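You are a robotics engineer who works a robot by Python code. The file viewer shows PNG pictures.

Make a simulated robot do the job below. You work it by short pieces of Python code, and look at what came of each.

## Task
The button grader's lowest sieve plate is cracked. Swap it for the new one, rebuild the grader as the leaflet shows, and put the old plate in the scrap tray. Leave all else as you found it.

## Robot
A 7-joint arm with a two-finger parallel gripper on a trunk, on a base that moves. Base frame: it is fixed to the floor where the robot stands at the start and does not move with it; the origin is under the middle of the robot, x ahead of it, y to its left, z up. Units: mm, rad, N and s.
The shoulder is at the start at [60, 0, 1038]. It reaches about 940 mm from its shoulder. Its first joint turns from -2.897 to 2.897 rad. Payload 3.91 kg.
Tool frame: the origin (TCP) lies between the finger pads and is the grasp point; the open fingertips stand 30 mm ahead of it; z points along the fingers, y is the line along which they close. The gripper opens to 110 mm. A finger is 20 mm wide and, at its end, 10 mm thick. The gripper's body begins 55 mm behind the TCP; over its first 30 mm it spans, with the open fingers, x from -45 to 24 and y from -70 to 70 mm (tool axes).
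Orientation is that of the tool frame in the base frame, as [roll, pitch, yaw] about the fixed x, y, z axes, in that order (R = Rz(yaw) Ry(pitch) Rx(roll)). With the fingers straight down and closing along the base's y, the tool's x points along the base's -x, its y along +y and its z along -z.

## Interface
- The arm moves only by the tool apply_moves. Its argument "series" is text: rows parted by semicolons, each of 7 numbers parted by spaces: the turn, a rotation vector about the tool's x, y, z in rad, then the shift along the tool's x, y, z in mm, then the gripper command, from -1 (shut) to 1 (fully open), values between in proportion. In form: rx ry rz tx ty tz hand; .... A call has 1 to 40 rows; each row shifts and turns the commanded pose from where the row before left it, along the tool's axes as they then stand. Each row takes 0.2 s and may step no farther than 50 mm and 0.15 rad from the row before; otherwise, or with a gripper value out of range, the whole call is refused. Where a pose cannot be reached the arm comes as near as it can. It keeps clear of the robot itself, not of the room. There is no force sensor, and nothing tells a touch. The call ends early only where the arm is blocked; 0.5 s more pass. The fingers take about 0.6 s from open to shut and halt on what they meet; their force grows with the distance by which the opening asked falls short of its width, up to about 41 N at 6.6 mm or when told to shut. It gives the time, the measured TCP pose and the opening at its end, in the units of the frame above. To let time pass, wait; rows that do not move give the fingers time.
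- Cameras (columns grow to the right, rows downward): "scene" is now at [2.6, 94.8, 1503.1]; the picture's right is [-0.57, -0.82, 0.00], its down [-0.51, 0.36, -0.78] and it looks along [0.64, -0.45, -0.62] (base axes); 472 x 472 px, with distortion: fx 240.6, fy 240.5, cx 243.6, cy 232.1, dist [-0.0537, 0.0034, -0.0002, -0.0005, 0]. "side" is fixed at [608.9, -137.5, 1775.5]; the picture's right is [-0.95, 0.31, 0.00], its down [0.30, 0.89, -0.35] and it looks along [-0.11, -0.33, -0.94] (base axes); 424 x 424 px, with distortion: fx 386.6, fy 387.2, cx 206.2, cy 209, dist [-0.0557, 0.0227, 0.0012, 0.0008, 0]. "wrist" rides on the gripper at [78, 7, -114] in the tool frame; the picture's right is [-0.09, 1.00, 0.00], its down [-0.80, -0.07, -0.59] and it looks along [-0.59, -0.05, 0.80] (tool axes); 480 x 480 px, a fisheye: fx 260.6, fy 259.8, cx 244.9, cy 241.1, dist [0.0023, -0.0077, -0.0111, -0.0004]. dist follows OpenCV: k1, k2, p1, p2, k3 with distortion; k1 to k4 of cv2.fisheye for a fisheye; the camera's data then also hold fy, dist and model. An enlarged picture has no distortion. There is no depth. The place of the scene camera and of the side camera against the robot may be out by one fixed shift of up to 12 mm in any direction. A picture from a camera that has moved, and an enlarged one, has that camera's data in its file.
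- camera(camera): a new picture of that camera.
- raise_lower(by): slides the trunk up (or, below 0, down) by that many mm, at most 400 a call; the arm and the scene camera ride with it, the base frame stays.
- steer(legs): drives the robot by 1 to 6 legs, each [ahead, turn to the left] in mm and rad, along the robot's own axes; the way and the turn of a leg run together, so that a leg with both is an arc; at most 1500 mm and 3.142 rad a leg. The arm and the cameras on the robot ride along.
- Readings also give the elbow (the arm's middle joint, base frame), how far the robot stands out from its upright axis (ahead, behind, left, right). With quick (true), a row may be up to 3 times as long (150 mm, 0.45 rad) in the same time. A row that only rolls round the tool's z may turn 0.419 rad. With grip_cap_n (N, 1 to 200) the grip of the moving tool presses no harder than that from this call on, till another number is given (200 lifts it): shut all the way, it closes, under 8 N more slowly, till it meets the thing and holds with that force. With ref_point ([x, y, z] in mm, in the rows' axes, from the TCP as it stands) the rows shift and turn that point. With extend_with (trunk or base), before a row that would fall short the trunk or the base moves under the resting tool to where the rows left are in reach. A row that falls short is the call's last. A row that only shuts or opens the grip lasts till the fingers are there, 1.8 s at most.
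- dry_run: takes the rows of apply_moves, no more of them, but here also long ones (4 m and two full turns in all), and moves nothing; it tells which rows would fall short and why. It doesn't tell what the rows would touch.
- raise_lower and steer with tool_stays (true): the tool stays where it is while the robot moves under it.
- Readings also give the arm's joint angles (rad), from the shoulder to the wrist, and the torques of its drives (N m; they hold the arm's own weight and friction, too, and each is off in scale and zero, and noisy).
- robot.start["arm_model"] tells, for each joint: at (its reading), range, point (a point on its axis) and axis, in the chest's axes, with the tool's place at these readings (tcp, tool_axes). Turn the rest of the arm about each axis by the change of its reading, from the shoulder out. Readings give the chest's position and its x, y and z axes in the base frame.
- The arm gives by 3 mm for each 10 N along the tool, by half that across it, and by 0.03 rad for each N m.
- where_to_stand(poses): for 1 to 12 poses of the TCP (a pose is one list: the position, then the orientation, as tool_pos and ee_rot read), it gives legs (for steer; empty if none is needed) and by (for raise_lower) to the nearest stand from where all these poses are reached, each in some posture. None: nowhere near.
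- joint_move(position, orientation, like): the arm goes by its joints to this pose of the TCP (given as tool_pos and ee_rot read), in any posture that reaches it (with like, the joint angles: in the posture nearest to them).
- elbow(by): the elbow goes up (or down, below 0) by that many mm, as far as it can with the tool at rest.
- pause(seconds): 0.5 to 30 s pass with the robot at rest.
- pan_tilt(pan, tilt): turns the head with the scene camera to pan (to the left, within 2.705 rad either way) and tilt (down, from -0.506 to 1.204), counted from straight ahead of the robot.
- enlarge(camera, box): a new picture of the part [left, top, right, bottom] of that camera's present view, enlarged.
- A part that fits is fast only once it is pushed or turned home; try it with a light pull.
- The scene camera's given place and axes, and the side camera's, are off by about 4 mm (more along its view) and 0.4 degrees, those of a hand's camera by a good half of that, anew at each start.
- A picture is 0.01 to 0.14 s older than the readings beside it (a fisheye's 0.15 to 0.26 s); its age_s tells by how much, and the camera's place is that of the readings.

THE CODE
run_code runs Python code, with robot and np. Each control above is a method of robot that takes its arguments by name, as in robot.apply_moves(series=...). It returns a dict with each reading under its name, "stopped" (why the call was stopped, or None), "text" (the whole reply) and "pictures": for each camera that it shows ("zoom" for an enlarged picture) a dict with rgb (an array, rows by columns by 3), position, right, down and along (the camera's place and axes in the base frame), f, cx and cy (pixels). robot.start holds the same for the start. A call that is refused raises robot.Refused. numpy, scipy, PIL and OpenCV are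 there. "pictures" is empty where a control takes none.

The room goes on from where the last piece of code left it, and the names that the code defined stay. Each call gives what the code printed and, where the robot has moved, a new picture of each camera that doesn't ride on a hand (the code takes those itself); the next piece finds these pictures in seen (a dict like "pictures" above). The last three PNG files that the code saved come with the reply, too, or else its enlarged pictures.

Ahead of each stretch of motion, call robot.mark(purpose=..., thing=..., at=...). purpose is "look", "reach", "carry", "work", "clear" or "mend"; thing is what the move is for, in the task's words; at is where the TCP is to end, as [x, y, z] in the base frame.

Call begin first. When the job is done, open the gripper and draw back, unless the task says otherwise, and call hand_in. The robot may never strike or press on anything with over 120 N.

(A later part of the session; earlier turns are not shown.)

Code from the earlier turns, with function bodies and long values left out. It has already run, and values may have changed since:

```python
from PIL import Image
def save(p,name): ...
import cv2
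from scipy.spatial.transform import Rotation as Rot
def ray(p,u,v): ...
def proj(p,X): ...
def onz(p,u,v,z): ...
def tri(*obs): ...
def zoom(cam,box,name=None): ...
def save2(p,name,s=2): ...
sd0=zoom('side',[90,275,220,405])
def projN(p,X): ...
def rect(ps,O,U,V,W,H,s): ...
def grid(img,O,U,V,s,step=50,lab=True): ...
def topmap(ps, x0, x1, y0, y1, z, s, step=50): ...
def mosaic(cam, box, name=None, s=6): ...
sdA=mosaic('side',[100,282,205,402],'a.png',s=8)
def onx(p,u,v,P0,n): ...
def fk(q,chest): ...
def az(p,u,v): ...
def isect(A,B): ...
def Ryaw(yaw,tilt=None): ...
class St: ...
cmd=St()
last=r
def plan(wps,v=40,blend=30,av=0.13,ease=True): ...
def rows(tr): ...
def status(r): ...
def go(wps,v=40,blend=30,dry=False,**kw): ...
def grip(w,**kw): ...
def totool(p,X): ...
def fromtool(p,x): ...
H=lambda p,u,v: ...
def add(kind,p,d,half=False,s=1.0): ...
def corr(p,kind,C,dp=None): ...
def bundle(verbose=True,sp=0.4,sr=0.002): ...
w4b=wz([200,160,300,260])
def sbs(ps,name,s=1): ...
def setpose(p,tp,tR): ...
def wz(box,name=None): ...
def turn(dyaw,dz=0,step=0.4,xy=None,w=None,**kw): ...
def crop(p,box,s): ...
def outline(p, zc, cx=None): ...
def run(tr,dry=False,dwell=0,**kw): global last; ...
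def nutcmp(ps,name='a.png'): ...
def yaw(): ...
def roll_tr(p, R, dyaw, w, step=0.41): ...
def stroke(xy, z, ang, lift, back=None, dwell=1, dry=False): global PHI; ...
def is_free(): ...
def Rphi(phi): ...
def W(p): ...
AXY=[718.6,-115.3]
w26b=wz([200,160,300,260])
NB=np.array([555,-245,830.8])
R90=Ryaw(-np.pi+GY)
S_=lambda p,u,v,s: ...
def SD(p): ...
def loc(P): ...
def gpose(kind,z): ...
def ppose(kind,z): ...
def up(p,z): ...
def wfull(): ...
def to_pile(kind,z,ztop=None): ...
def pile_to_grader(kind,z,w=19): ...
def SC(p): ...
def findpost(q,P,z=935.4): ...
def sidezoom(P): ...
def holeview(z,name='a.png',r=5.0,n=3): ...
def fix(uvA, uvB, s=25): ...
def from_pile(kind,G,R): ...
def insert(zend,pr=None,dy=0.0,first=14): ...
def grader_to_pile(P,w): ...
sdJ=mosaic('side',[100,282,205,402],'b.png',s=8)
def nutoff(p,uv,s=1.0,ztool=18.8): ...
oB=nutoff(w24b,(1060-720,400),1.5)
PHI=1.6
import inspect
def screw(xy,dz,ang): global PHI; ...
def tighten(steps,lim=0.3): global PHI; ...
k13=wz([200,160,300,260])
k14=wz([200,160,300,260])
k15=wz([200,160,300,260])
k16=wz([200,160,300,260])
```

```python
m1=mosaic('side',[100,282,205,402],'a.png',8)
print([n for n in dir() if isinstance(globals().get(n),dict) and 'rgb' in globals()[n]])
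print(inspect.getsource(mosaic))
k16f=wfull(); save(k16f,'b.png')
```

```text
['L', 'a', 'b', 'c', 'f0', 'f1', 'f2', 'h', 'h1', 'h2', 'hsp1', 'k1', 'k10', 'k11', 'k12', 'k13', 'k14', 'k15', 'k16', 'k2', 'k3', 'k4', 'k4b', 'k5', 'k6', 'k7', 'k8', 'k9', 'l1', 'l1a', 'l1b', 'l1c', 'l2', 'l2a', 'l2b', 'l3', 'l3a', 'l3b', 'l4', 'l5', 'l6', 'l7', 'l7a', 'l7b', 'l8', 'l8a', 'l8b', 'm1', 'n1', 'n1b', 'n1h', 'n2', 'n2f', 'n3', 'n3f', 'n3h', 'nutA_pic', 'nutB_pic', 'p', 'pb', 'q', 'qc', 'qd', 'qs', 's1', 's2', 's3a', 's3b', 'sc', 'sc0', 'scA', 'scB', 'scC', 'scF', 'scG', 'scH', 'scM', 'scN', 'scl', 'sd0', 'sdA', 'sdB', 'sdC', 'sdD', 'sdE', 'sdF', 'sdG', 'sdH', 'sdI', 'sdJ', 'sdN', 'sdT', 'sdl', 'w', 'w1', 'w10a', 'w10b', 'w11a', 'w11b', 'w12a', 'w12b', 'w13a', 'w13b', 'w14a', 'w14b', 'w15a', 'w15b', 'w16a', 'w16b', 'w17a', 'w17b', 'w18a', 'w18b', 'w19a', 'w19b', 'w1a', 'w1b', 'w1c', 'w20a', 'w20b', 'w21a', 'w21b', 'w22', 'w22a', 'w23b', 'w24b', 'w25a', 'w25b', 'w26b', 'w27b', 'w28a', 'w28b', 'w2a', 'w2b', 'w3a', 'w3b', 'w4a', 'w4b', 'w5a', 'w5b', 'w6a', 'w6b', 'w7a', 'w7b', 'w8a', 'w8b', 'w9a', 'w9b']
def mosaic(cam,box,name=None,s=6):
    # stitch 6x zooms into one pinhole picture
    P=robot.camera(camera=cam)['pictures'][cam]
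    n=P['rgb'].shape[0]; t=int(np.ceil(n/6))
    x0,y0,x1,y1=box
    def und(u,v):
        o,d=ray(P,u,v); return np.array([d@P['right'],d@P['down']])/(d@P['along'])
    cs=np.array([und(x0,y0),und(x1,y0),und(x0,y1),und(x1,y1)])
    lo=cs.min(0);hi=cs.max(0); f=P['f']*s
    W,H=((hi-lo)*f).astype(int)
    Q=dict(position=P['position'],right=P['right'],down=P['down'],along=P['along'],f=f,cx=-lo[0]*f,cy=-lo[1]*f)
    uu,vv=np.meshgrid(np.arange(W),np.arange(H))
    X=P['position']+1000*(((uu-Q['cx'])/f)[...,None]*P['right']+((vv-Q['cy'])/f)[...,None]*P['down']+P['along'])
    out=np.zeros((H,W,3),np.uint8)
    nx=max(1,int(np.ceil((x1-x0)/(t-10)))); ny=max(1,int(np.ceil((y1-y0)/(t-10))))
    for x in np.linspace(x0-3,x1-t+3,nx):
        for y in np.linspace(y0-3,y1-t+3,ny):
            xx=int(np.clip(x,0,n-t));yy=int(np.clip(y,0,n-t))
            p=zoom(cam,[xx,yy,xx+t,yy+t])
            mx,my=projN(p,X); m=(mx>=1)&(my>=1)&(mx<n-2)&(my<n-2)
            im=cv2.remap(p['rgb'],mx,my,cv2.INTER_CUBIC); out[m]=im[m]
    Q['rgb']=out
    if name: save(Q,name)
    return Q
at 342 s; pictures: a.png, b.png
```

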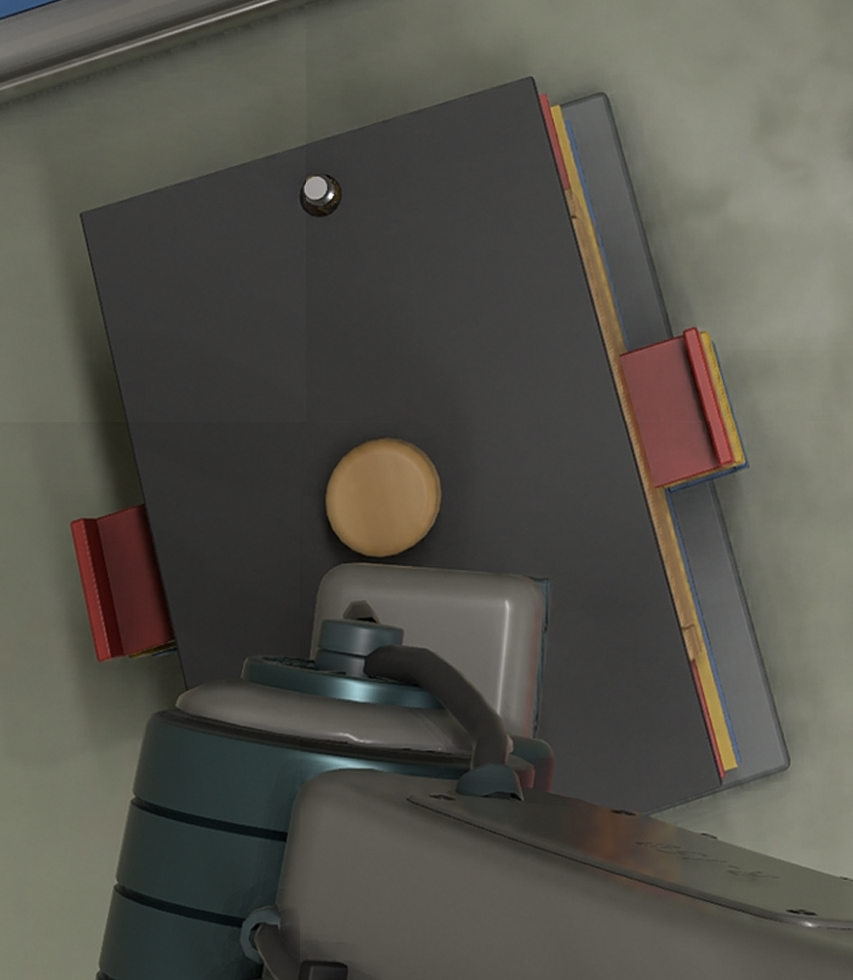

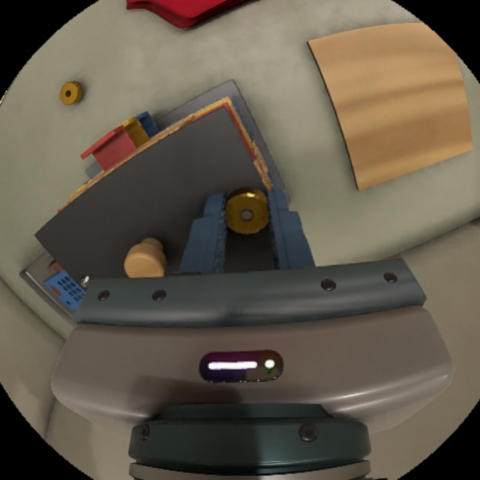

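```python
for n in ['sd0','sdA','sdB','sdC','sdD','sdE','sdF','sdG','sdH','sdI','sdJ','sdN','sdT','sdl','m1']:
    p=globals()[n]; print(n,p['rgb'].shape,round(p['f']),round(p['cx']),round(p['cy']))
def warp_to(p,Q,z=900):
    H_,W_=Q['rgb'].shape[:2]; uu,vv=np.meshgrid(np.arange(W_),np.arange(H_))
    X=Q['position']+1000*(((uu-Q['cx'])/Q['f'])[...,None]*Q['right']+((vv-Q['cy'])/Q['f'])[...,None]*Q['down']+Q['along'])
    mx,my=projN(p,X); return cv2.remap(p['rgb'],mx,my,cv2.INTER_CUBIC)
a0=warp_to(sd0,m1); aJ=warp_to(sdJ,m1)
save(dict(rgb=np.hstack([a0,aJ])),'a.png')
g=lambda im: cv2.cvtColor(im,cv2.COLOR_RGB2GRAY)
save(dict(rgb=np.dstack([g(a0),g(m1['rgb']),g(m1['rgb'])])),'b.png')
```

```text
sd0 (424, 424, 3) 1235 378 -211
sdA (980, 853, 3) 3093 864 -584
sdB (980, 853, 3) 3093 864 -584
sdC (980, 853, 3) 3093 864 -584
sdD (980, 853, 3) 3093 864 -584
sdE (980, 853, 3) 3093 864 -584
sdF (980, 853, 3) 3093 864 -584
sdG (980, 853, 3) 3093 864 -584
sdH (980, 853, 3) 3093 864 -584
sdI (980, 853, 3) 3093 864 -584
sdJ (980, 853, 3) 3093 864 -584
sdN (424, 424, 3) 2648 325 -1067
sdT (758, 745, 3) 2320 1023 146
sdl (424, 424, 3) 812 97 253
m1 (980, 853, 3) 3093 864 -584
at 342 s; pictures: a.png, b.png
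```

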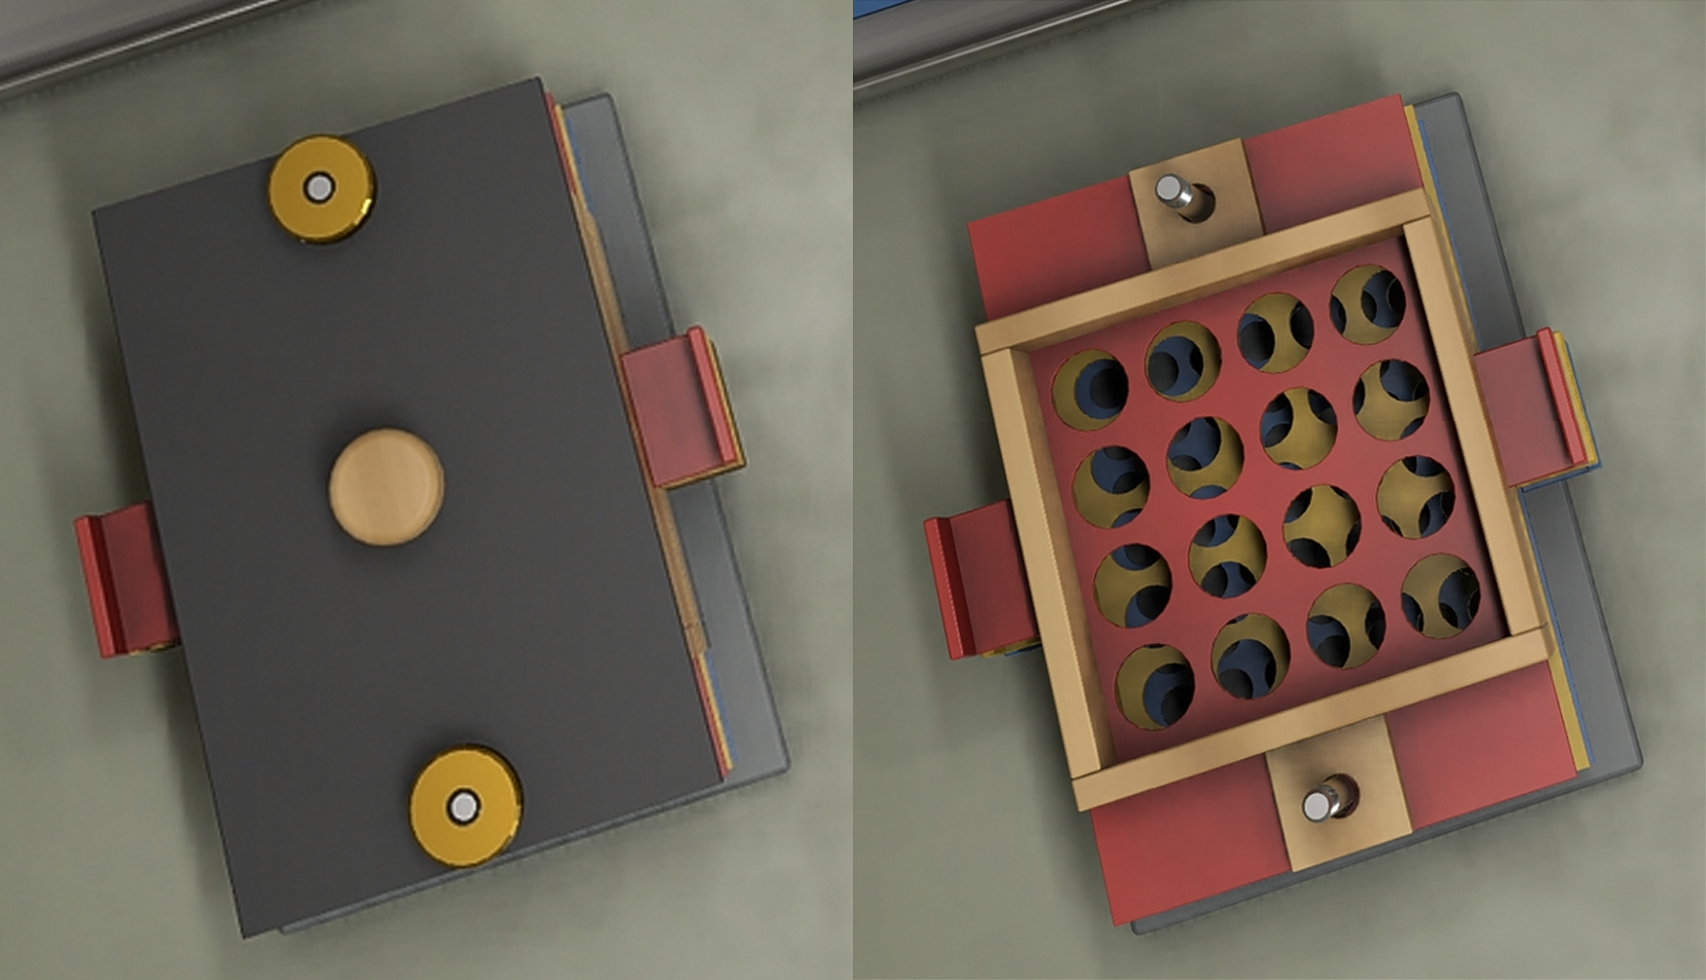

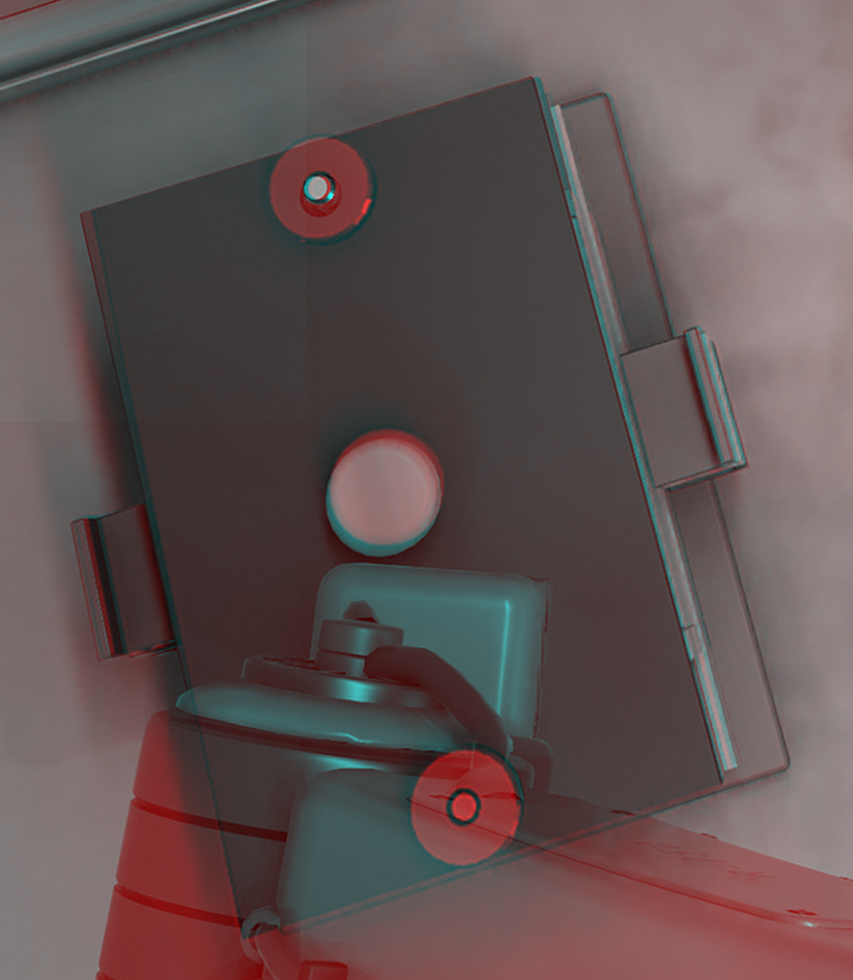

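```python
robot.mark(purpose='mend',thing='left nut',at=[718.6,-115.3,954.5])
p=np.array([*AXY,954.5]); R=Rot.from_rotvec([0,0,0.12])*cmd.R
run([(p,R,0)]+roll_tr(p,R,2.6-0.12,0),dwell=2); PHI+=2.6
k17=wz([200,160,300,260]); nutcmp([k16,k17,w4b],'b.png')
m2=mosaic('side',[100,282,205,402],None,8)
save(dict(rgb=np.hstack([m2['rgb'],np.dstack([g(a0),g(m2['rgb']),g(m2['rgb'])])])),'a.png')
```

```text
t 344.0 pos [ 717.6 -113.8  955.6] err [-1.   1.5  1.1] rot err mrad [-1.26 -1.66  3.8 ] w 25.1 elbow [485.7, -134.5, 1423.9] chest z 1158.0 stopped None
   q [0.4, 0.703, 0.38, 1.895, -0.428, 0.621, -2.054] tau [1.05, -18.77, 2.0, -5.03, -0.08, 0.22, 0.0]
at 344 s; pictures: scene, side, b.png, a.png
```

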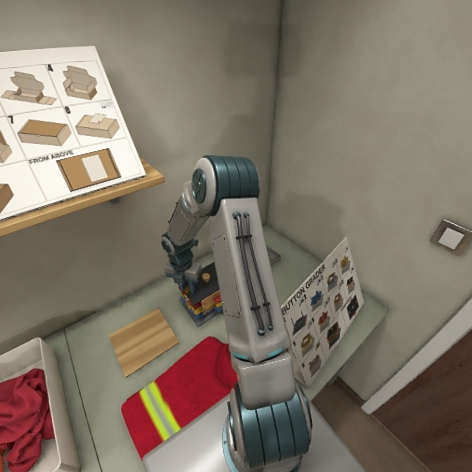

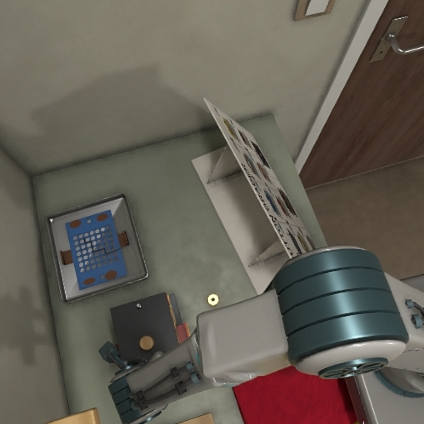

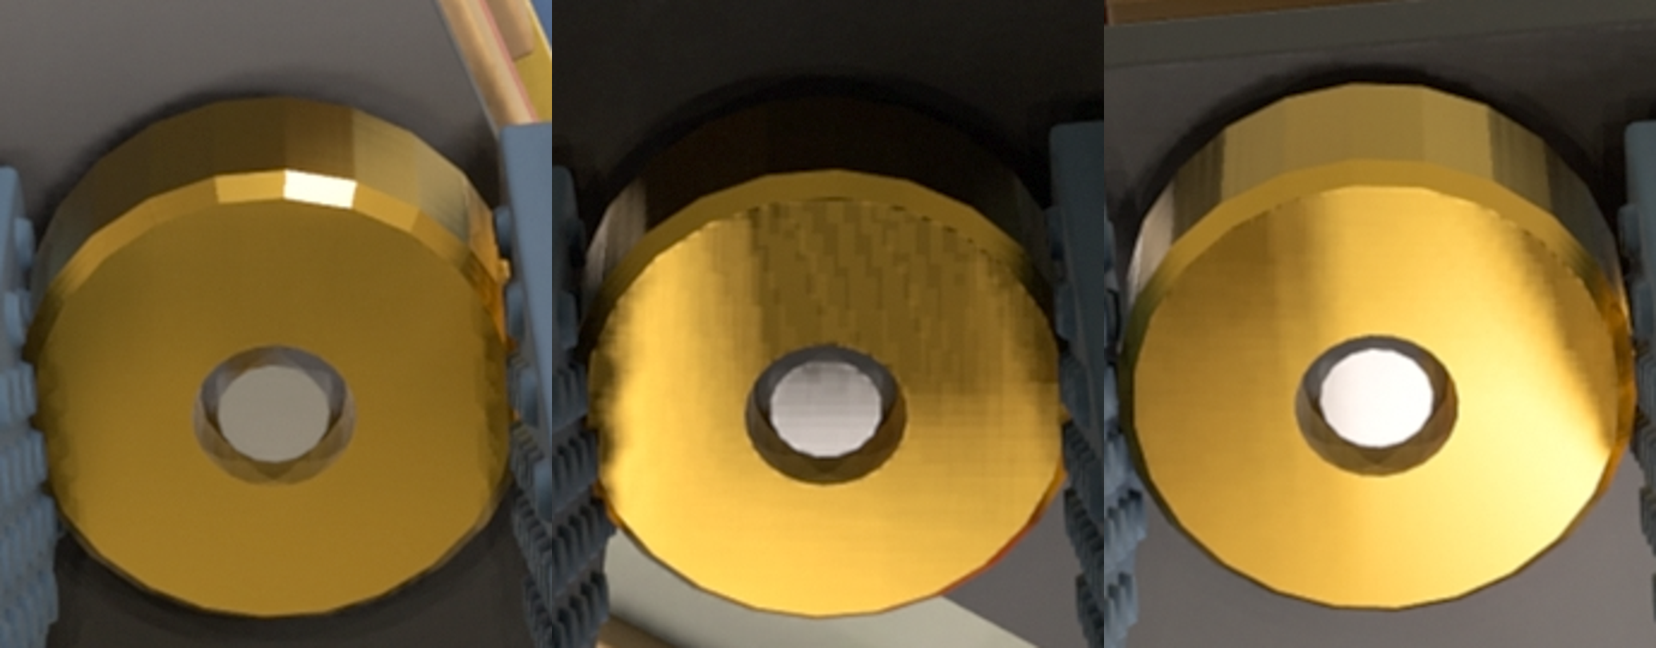

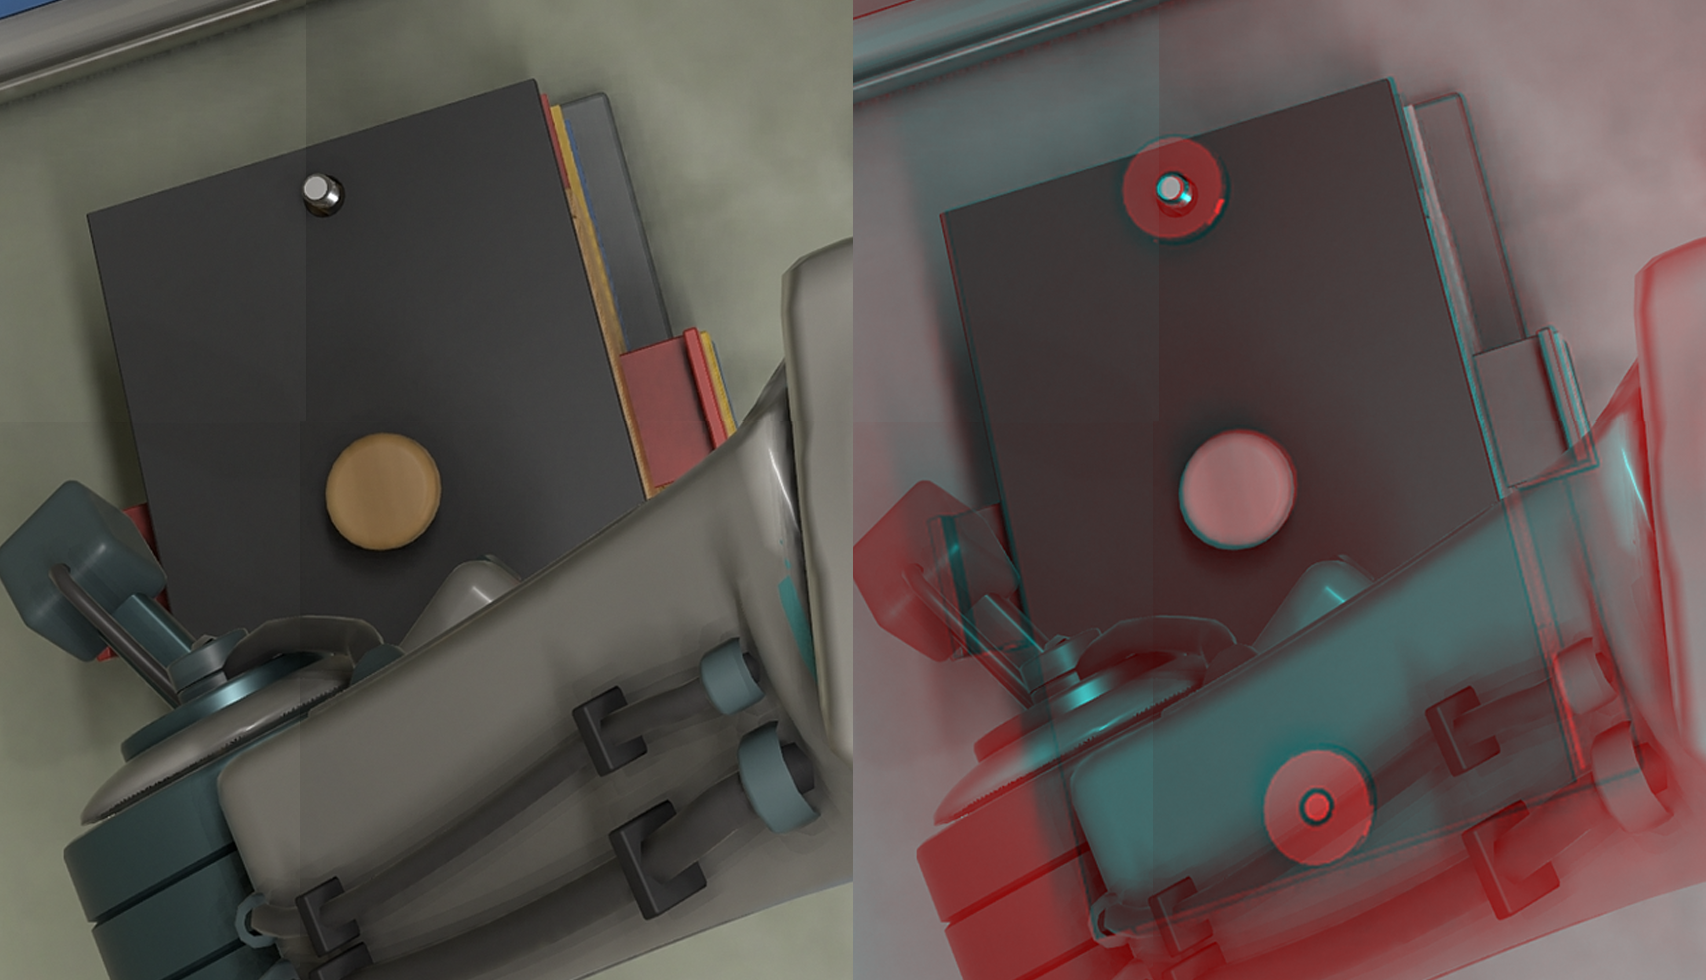

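```python
aA=sdA['rgb']
def cr(im,b,s=5): return np.array(Image.fromarray(im[b[1]:b[3],b[0]:b[2]]).resize(((b[2]-b[0])*s,(b[3]-b[1])*s),Image.BICUBIC))
rowsI=[]
for im in (a0,aA,m2['rgb'],m1['rgb']):
    rowsI.append(np.hstack([cr(im,(70,190,130,250)),cr(im,(290,160,350,220)),cr(im,(510,60,630,120))]))
save(dict(rgb=(255*(np.vstack(rowsI)/255.)**0.7).astype(np.uint8)),'a.png')
f_=wfull(); save(f_,'b.png')
```

```text
at 344 s; pictures: a.png, b.png
```

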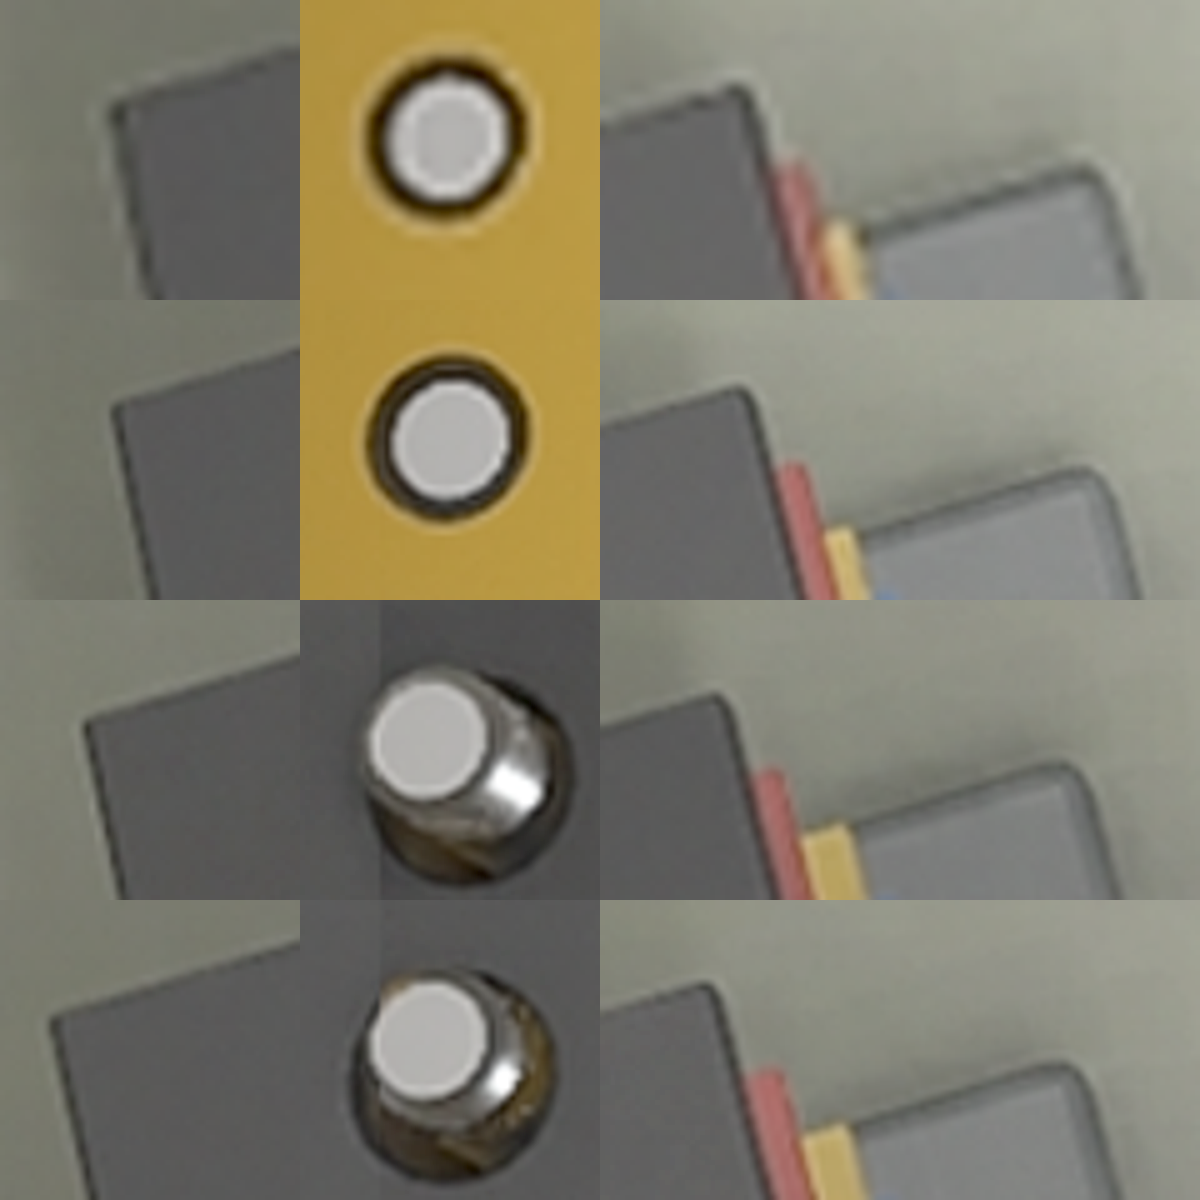

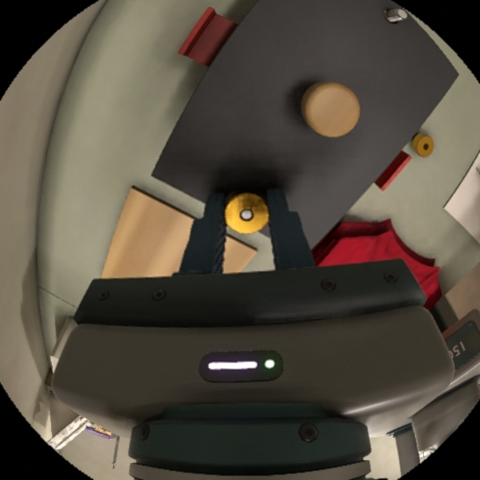

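```python
run(roll_tr(cmd.p,cmd.R,0.95,0),dwell=2); PHI+=0.95
k18=wz([200,160,300,260]); nutcmp([k17,k18,w4b],'b.png')
m3=mosaic('side',[100,282,205,402],None,8)
def lidcmp(ims,name='a.png'):
    rowsI=[np.hstack([cr(im,(70,190,130,250)),cr(im,(290,160,350,220)),cr(im,(510,60,630,120))]) for im in ims]
    save(dict(rgb=(255*(np.vstack(rowsI)/255.)**0.7).astype(np.uint8)),name)
lidcmp([aA,m2['rgb'],m3['rgb']]); print(PHI)
```

```text
t 345.3 pos [ 717.8 -113.4  955.8] err [-0.8  1.9  1.3] rot err mrad [ 1.62 -1.98  3.8 ] w 25.1 elbow [479.0, -175.3, 1409.9] chest z 1158.0 stopped None
   q [0.574, 0.766, 0.616, 1.897, -0.674, 0.695, -2.808] tau [1.94, -18.63, 2.35, -4.63, -0.44, 0.82, -0.07]
1.6010000000000002
at 345 s; pictures: scene, side, b.png, a.png
```

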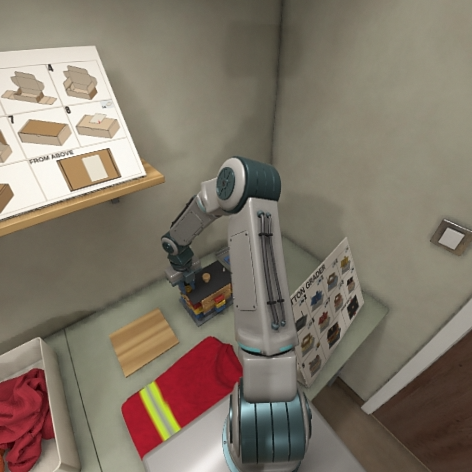

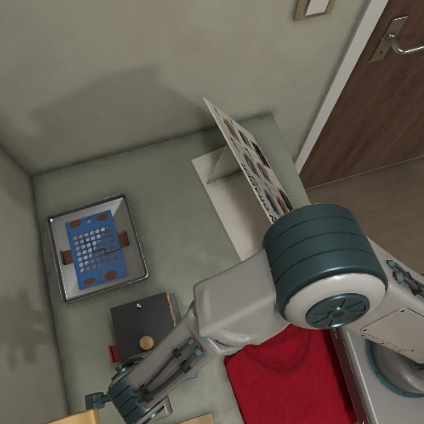

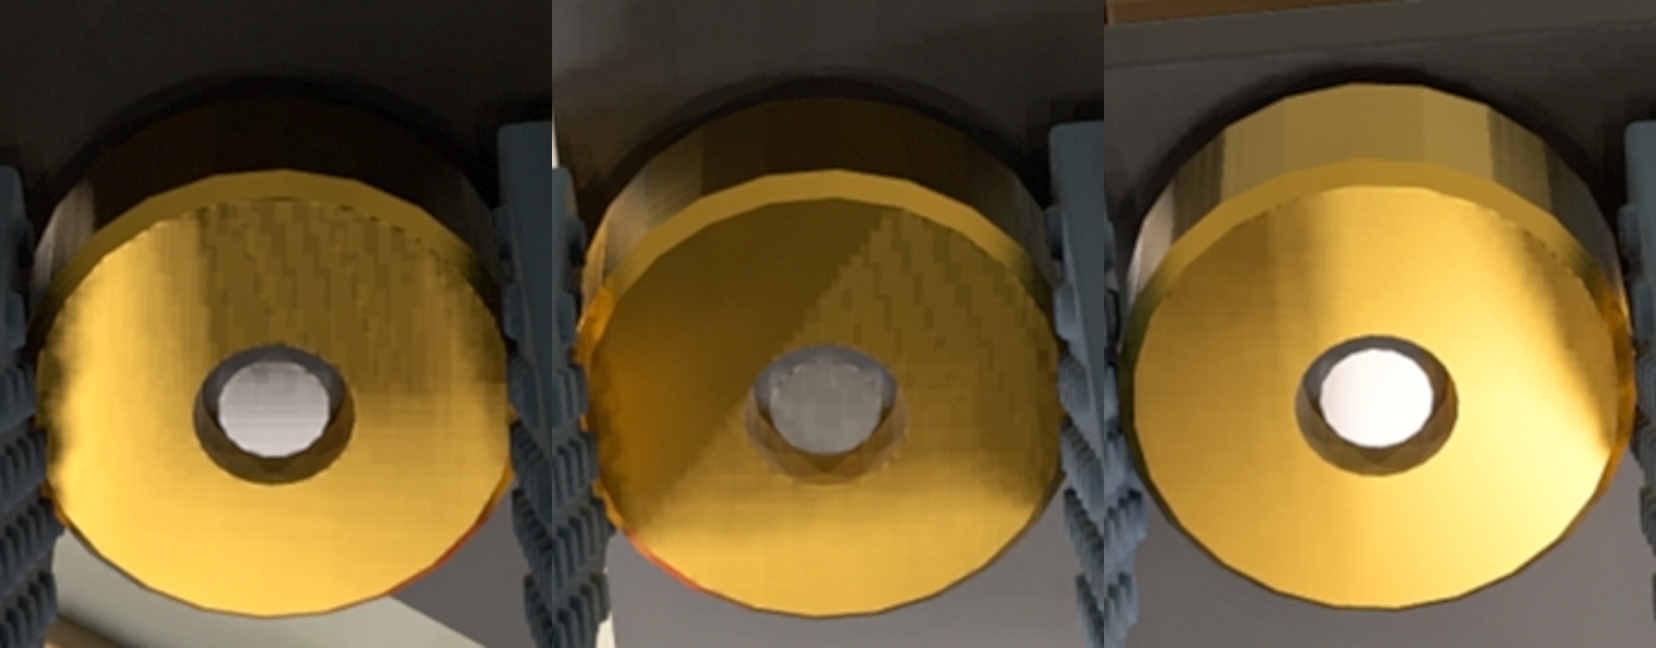

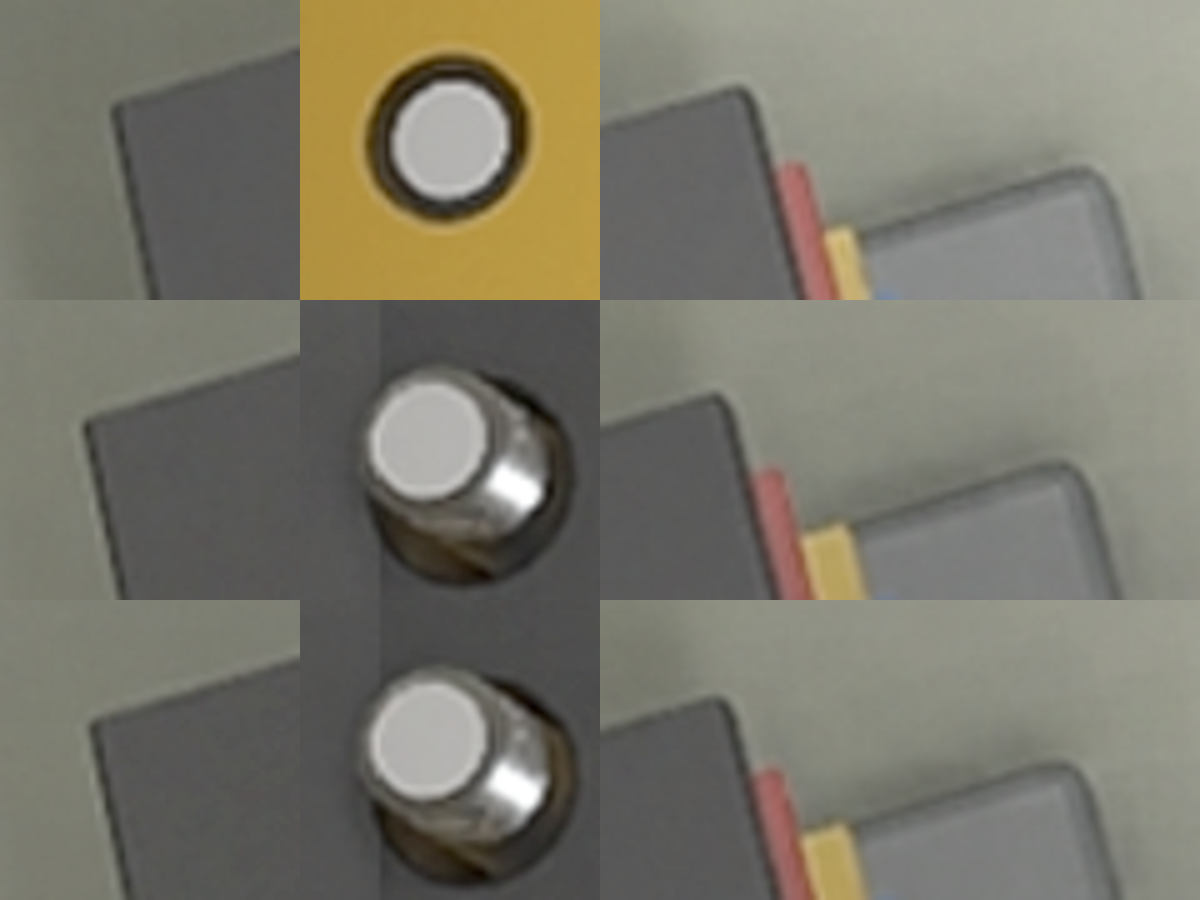

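```python
print(NB,oB,(R90*Rphi(-np.pi/2).inv()).as_rotvec())
robot.mark(purpose='reach',thing='right nut',at=[555,-245,831.2])
grip(38)
wps=[([*AXY,988],Rphi(1.45),38),([650,-175,992],Rphi(0.1),36),([560,-241,965],Rphi(-1.2),36),([555,-245,905],R90,36),([555,-245,862],R90,36)]
go(wps,v=35,blend=20,dry=True)
go(wps,v=35,blend=20,dwell=1); PHI=-np.pi/2
k19=wz([195,130,305,240]); sbs([k19],'a.png',1.8)
```

```text
[ 555.  -245.   830.8] [ 0.57  0.43 18.8 ] [ 0.  0. -0.]
t 346.0 pos [ 717.2 -114.8  954.1] err [-1.4  0.5 -0.4] rot err mrad [ 1.6  -0.98  1.8 ] w 37.9 elbow [479.0, -175.3, 1409.9] chest z 1158.0 stopped None
   q [0.574, 0.766, 0.614, 1.897, -0.674, 0.695, -2.808] tau [-0.56, -18.56, 4.53, -5.43, -0.05, -0.07, -0.05]
28 rows; every row is in reach
t 352.0 pos [ 554.  -243.4  862. ] err [-1.   1.6  0. ] rot err mrad [-4.54  2.11  3.41] w 37.2 elbow [480.7, -173.2, 1404.2] chest z 1157.6 stopped None
   q [0.476, 0.764, -0.059, 2.203, 0.213, 0.18, -0.806] tau [-0.35, -18.47, 0.46, -2.74, 0.05, -0.1, -0.03]
at 352 s; pictures: scene, side, a.png
```

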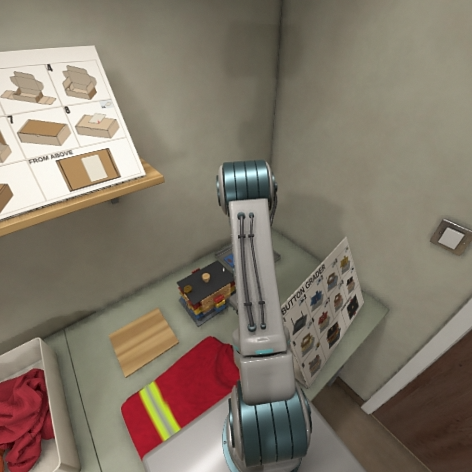

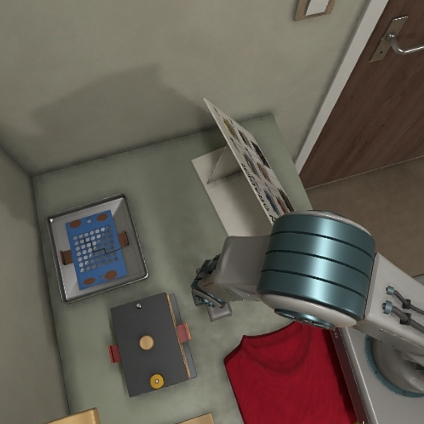

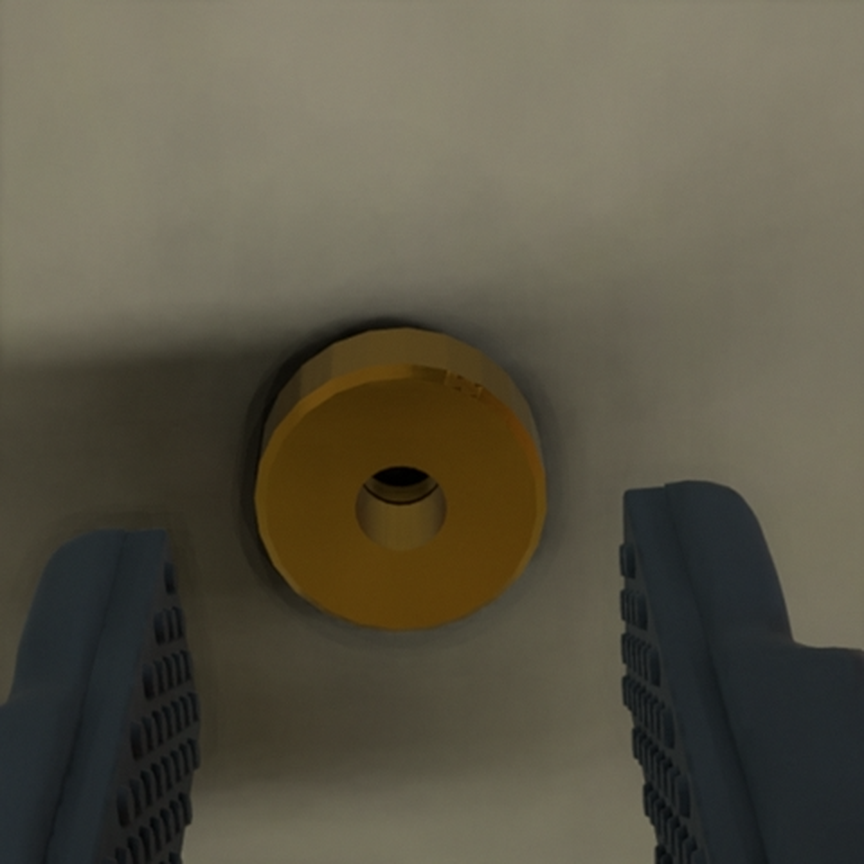

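```python
for z in (812,813,814): print(z,onz(*S_(W(k19),401,508,1.8),z), totool(k19,onz(*S_(W(k19),401,508,1.8),z)))
m4=mosaic('side',[100,282,205,402],None,8)
save(dict(rgb=np.hstack([m4['rgb'],np.dstack([g(aA),g(m4['rgb']),g(m4['rgb'])])])),'a.png')
s4=mosaic('scene',[175,258,245,330],'b.png',12)
```

```text
812 [ 554.28 -245.03  812.  ] [ 0.71 -0.05 50.  ]
813 [ 553.81 -244.98  813.  ] [ 1.19 -0.01 49.  ]
814 [ 553.34 -244.94  814.  ] [ 1.66  0.02 48.  ]
at 352 s; pictures: a.png, b.png
```

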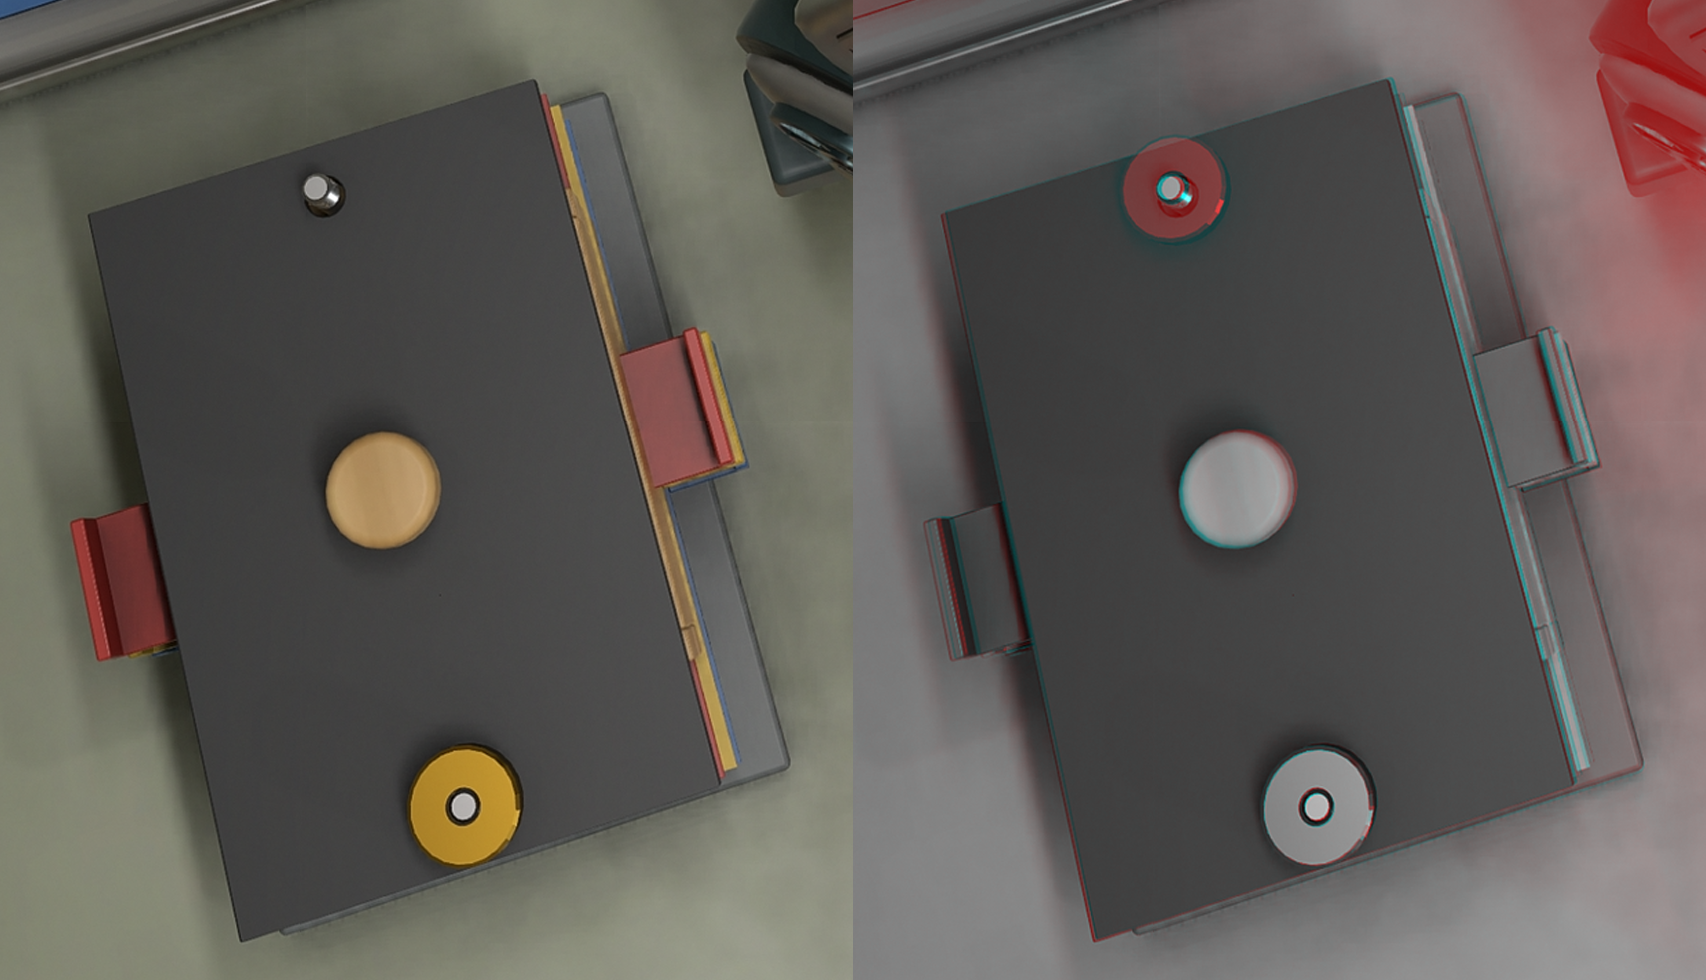

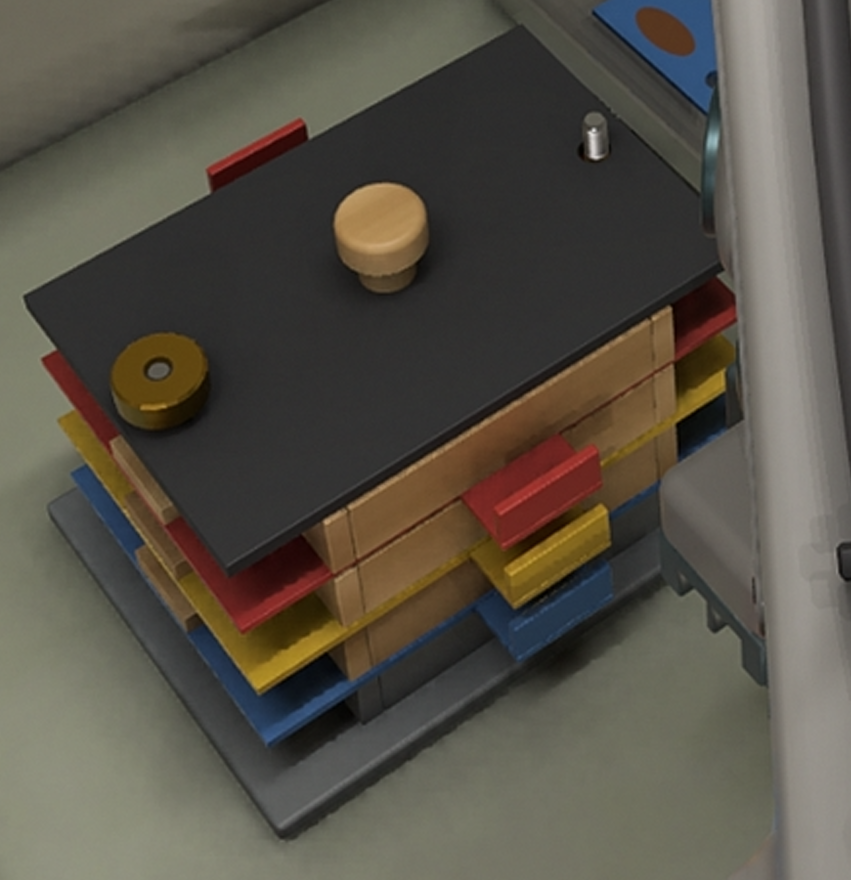

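```python
pa=onz(SD(m4),463,806.5,935.4); pb_=onz(SD(m4),315.6,188.2,935.4); print(pa,pb_,np.array(AXY)+(pb_-pa)[:2])
go([([554.6,-245.1,831.5],R90,36,14)],v=14,dwell=0)
grip(0)
k20=wz([200,160,300,260])
robot.mark(purpose='carry',thing='right nut',at=[714.4,-270,957])
wps=[([554.6,-245.1,870],R90,0),([565,-247,975],Rphi(-0.9),0),([650,-260,1003],Rphi(0.4),0),([714.4,-270,1003],Rphi(1.39),0),([714.4,-270,992],Rphi(1.39),0,12)]
go(wps,v=35,blend=20,dry=True)
go(wps,v=35,blend=20,dwell=2); PHI=1.39
k21=wz([195,130,305,240]); sbs([k20,k21],'a.png',1.8)
```

```text
[ 717.63 -115.05  935.4 ] [ 714.74 -270.05  935.4 ] [ 715.71 -270.3 ]
t 353.0 pos [ 551.6 -243.   831. ] err [-3.   2.1 -0.5] rot err mrad [-2.57  1.06  4.41] w 37.2 elbow [497.2, -191.0, 1381.9] chest z 1157.6 stopped None
   q [0.497, 0.85, -0.037, 2.18, 0.211, 0.115, -0.81] tau [-0.14, -19.08, 0.6, -2.33, 0.03, -0.19, 0.03]
t 353.6 pos [ 551.6 -242.8  831. ] err [-3.   2.3 -0.5] rot err mrad [-2.57  1.06  4.41] w 24.8 elbow [497.2, -191.0, 1381.9] chest z 1157.6 stopped None
   q [0.497, 0.85, -0.037, 2.18, 0.211, 0.115, -0.81] tau [-0.38, -18.91, 0.22, -2.49, 0.04, -0.19, -0.01]
27 rows; every row is in reach
t 359.5 pos [ 714.  -270.3  992.2] err [-0.4 -0.3  0.2] rot err mrad [-0.4   0.08  0.8 ] w 24.8 elbow [422.5, -252.9, 1394.2] chest z 1157.9 stopped None
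   q [0.895, 0.824, 0.726, 1.698, -0.679, 0.888, -2.923] tau [-0.77, -20.58, 5.05, -5.99, 0.01, -0.28, 0.02]
at 360 s; pictures: scene, side, a.png
```

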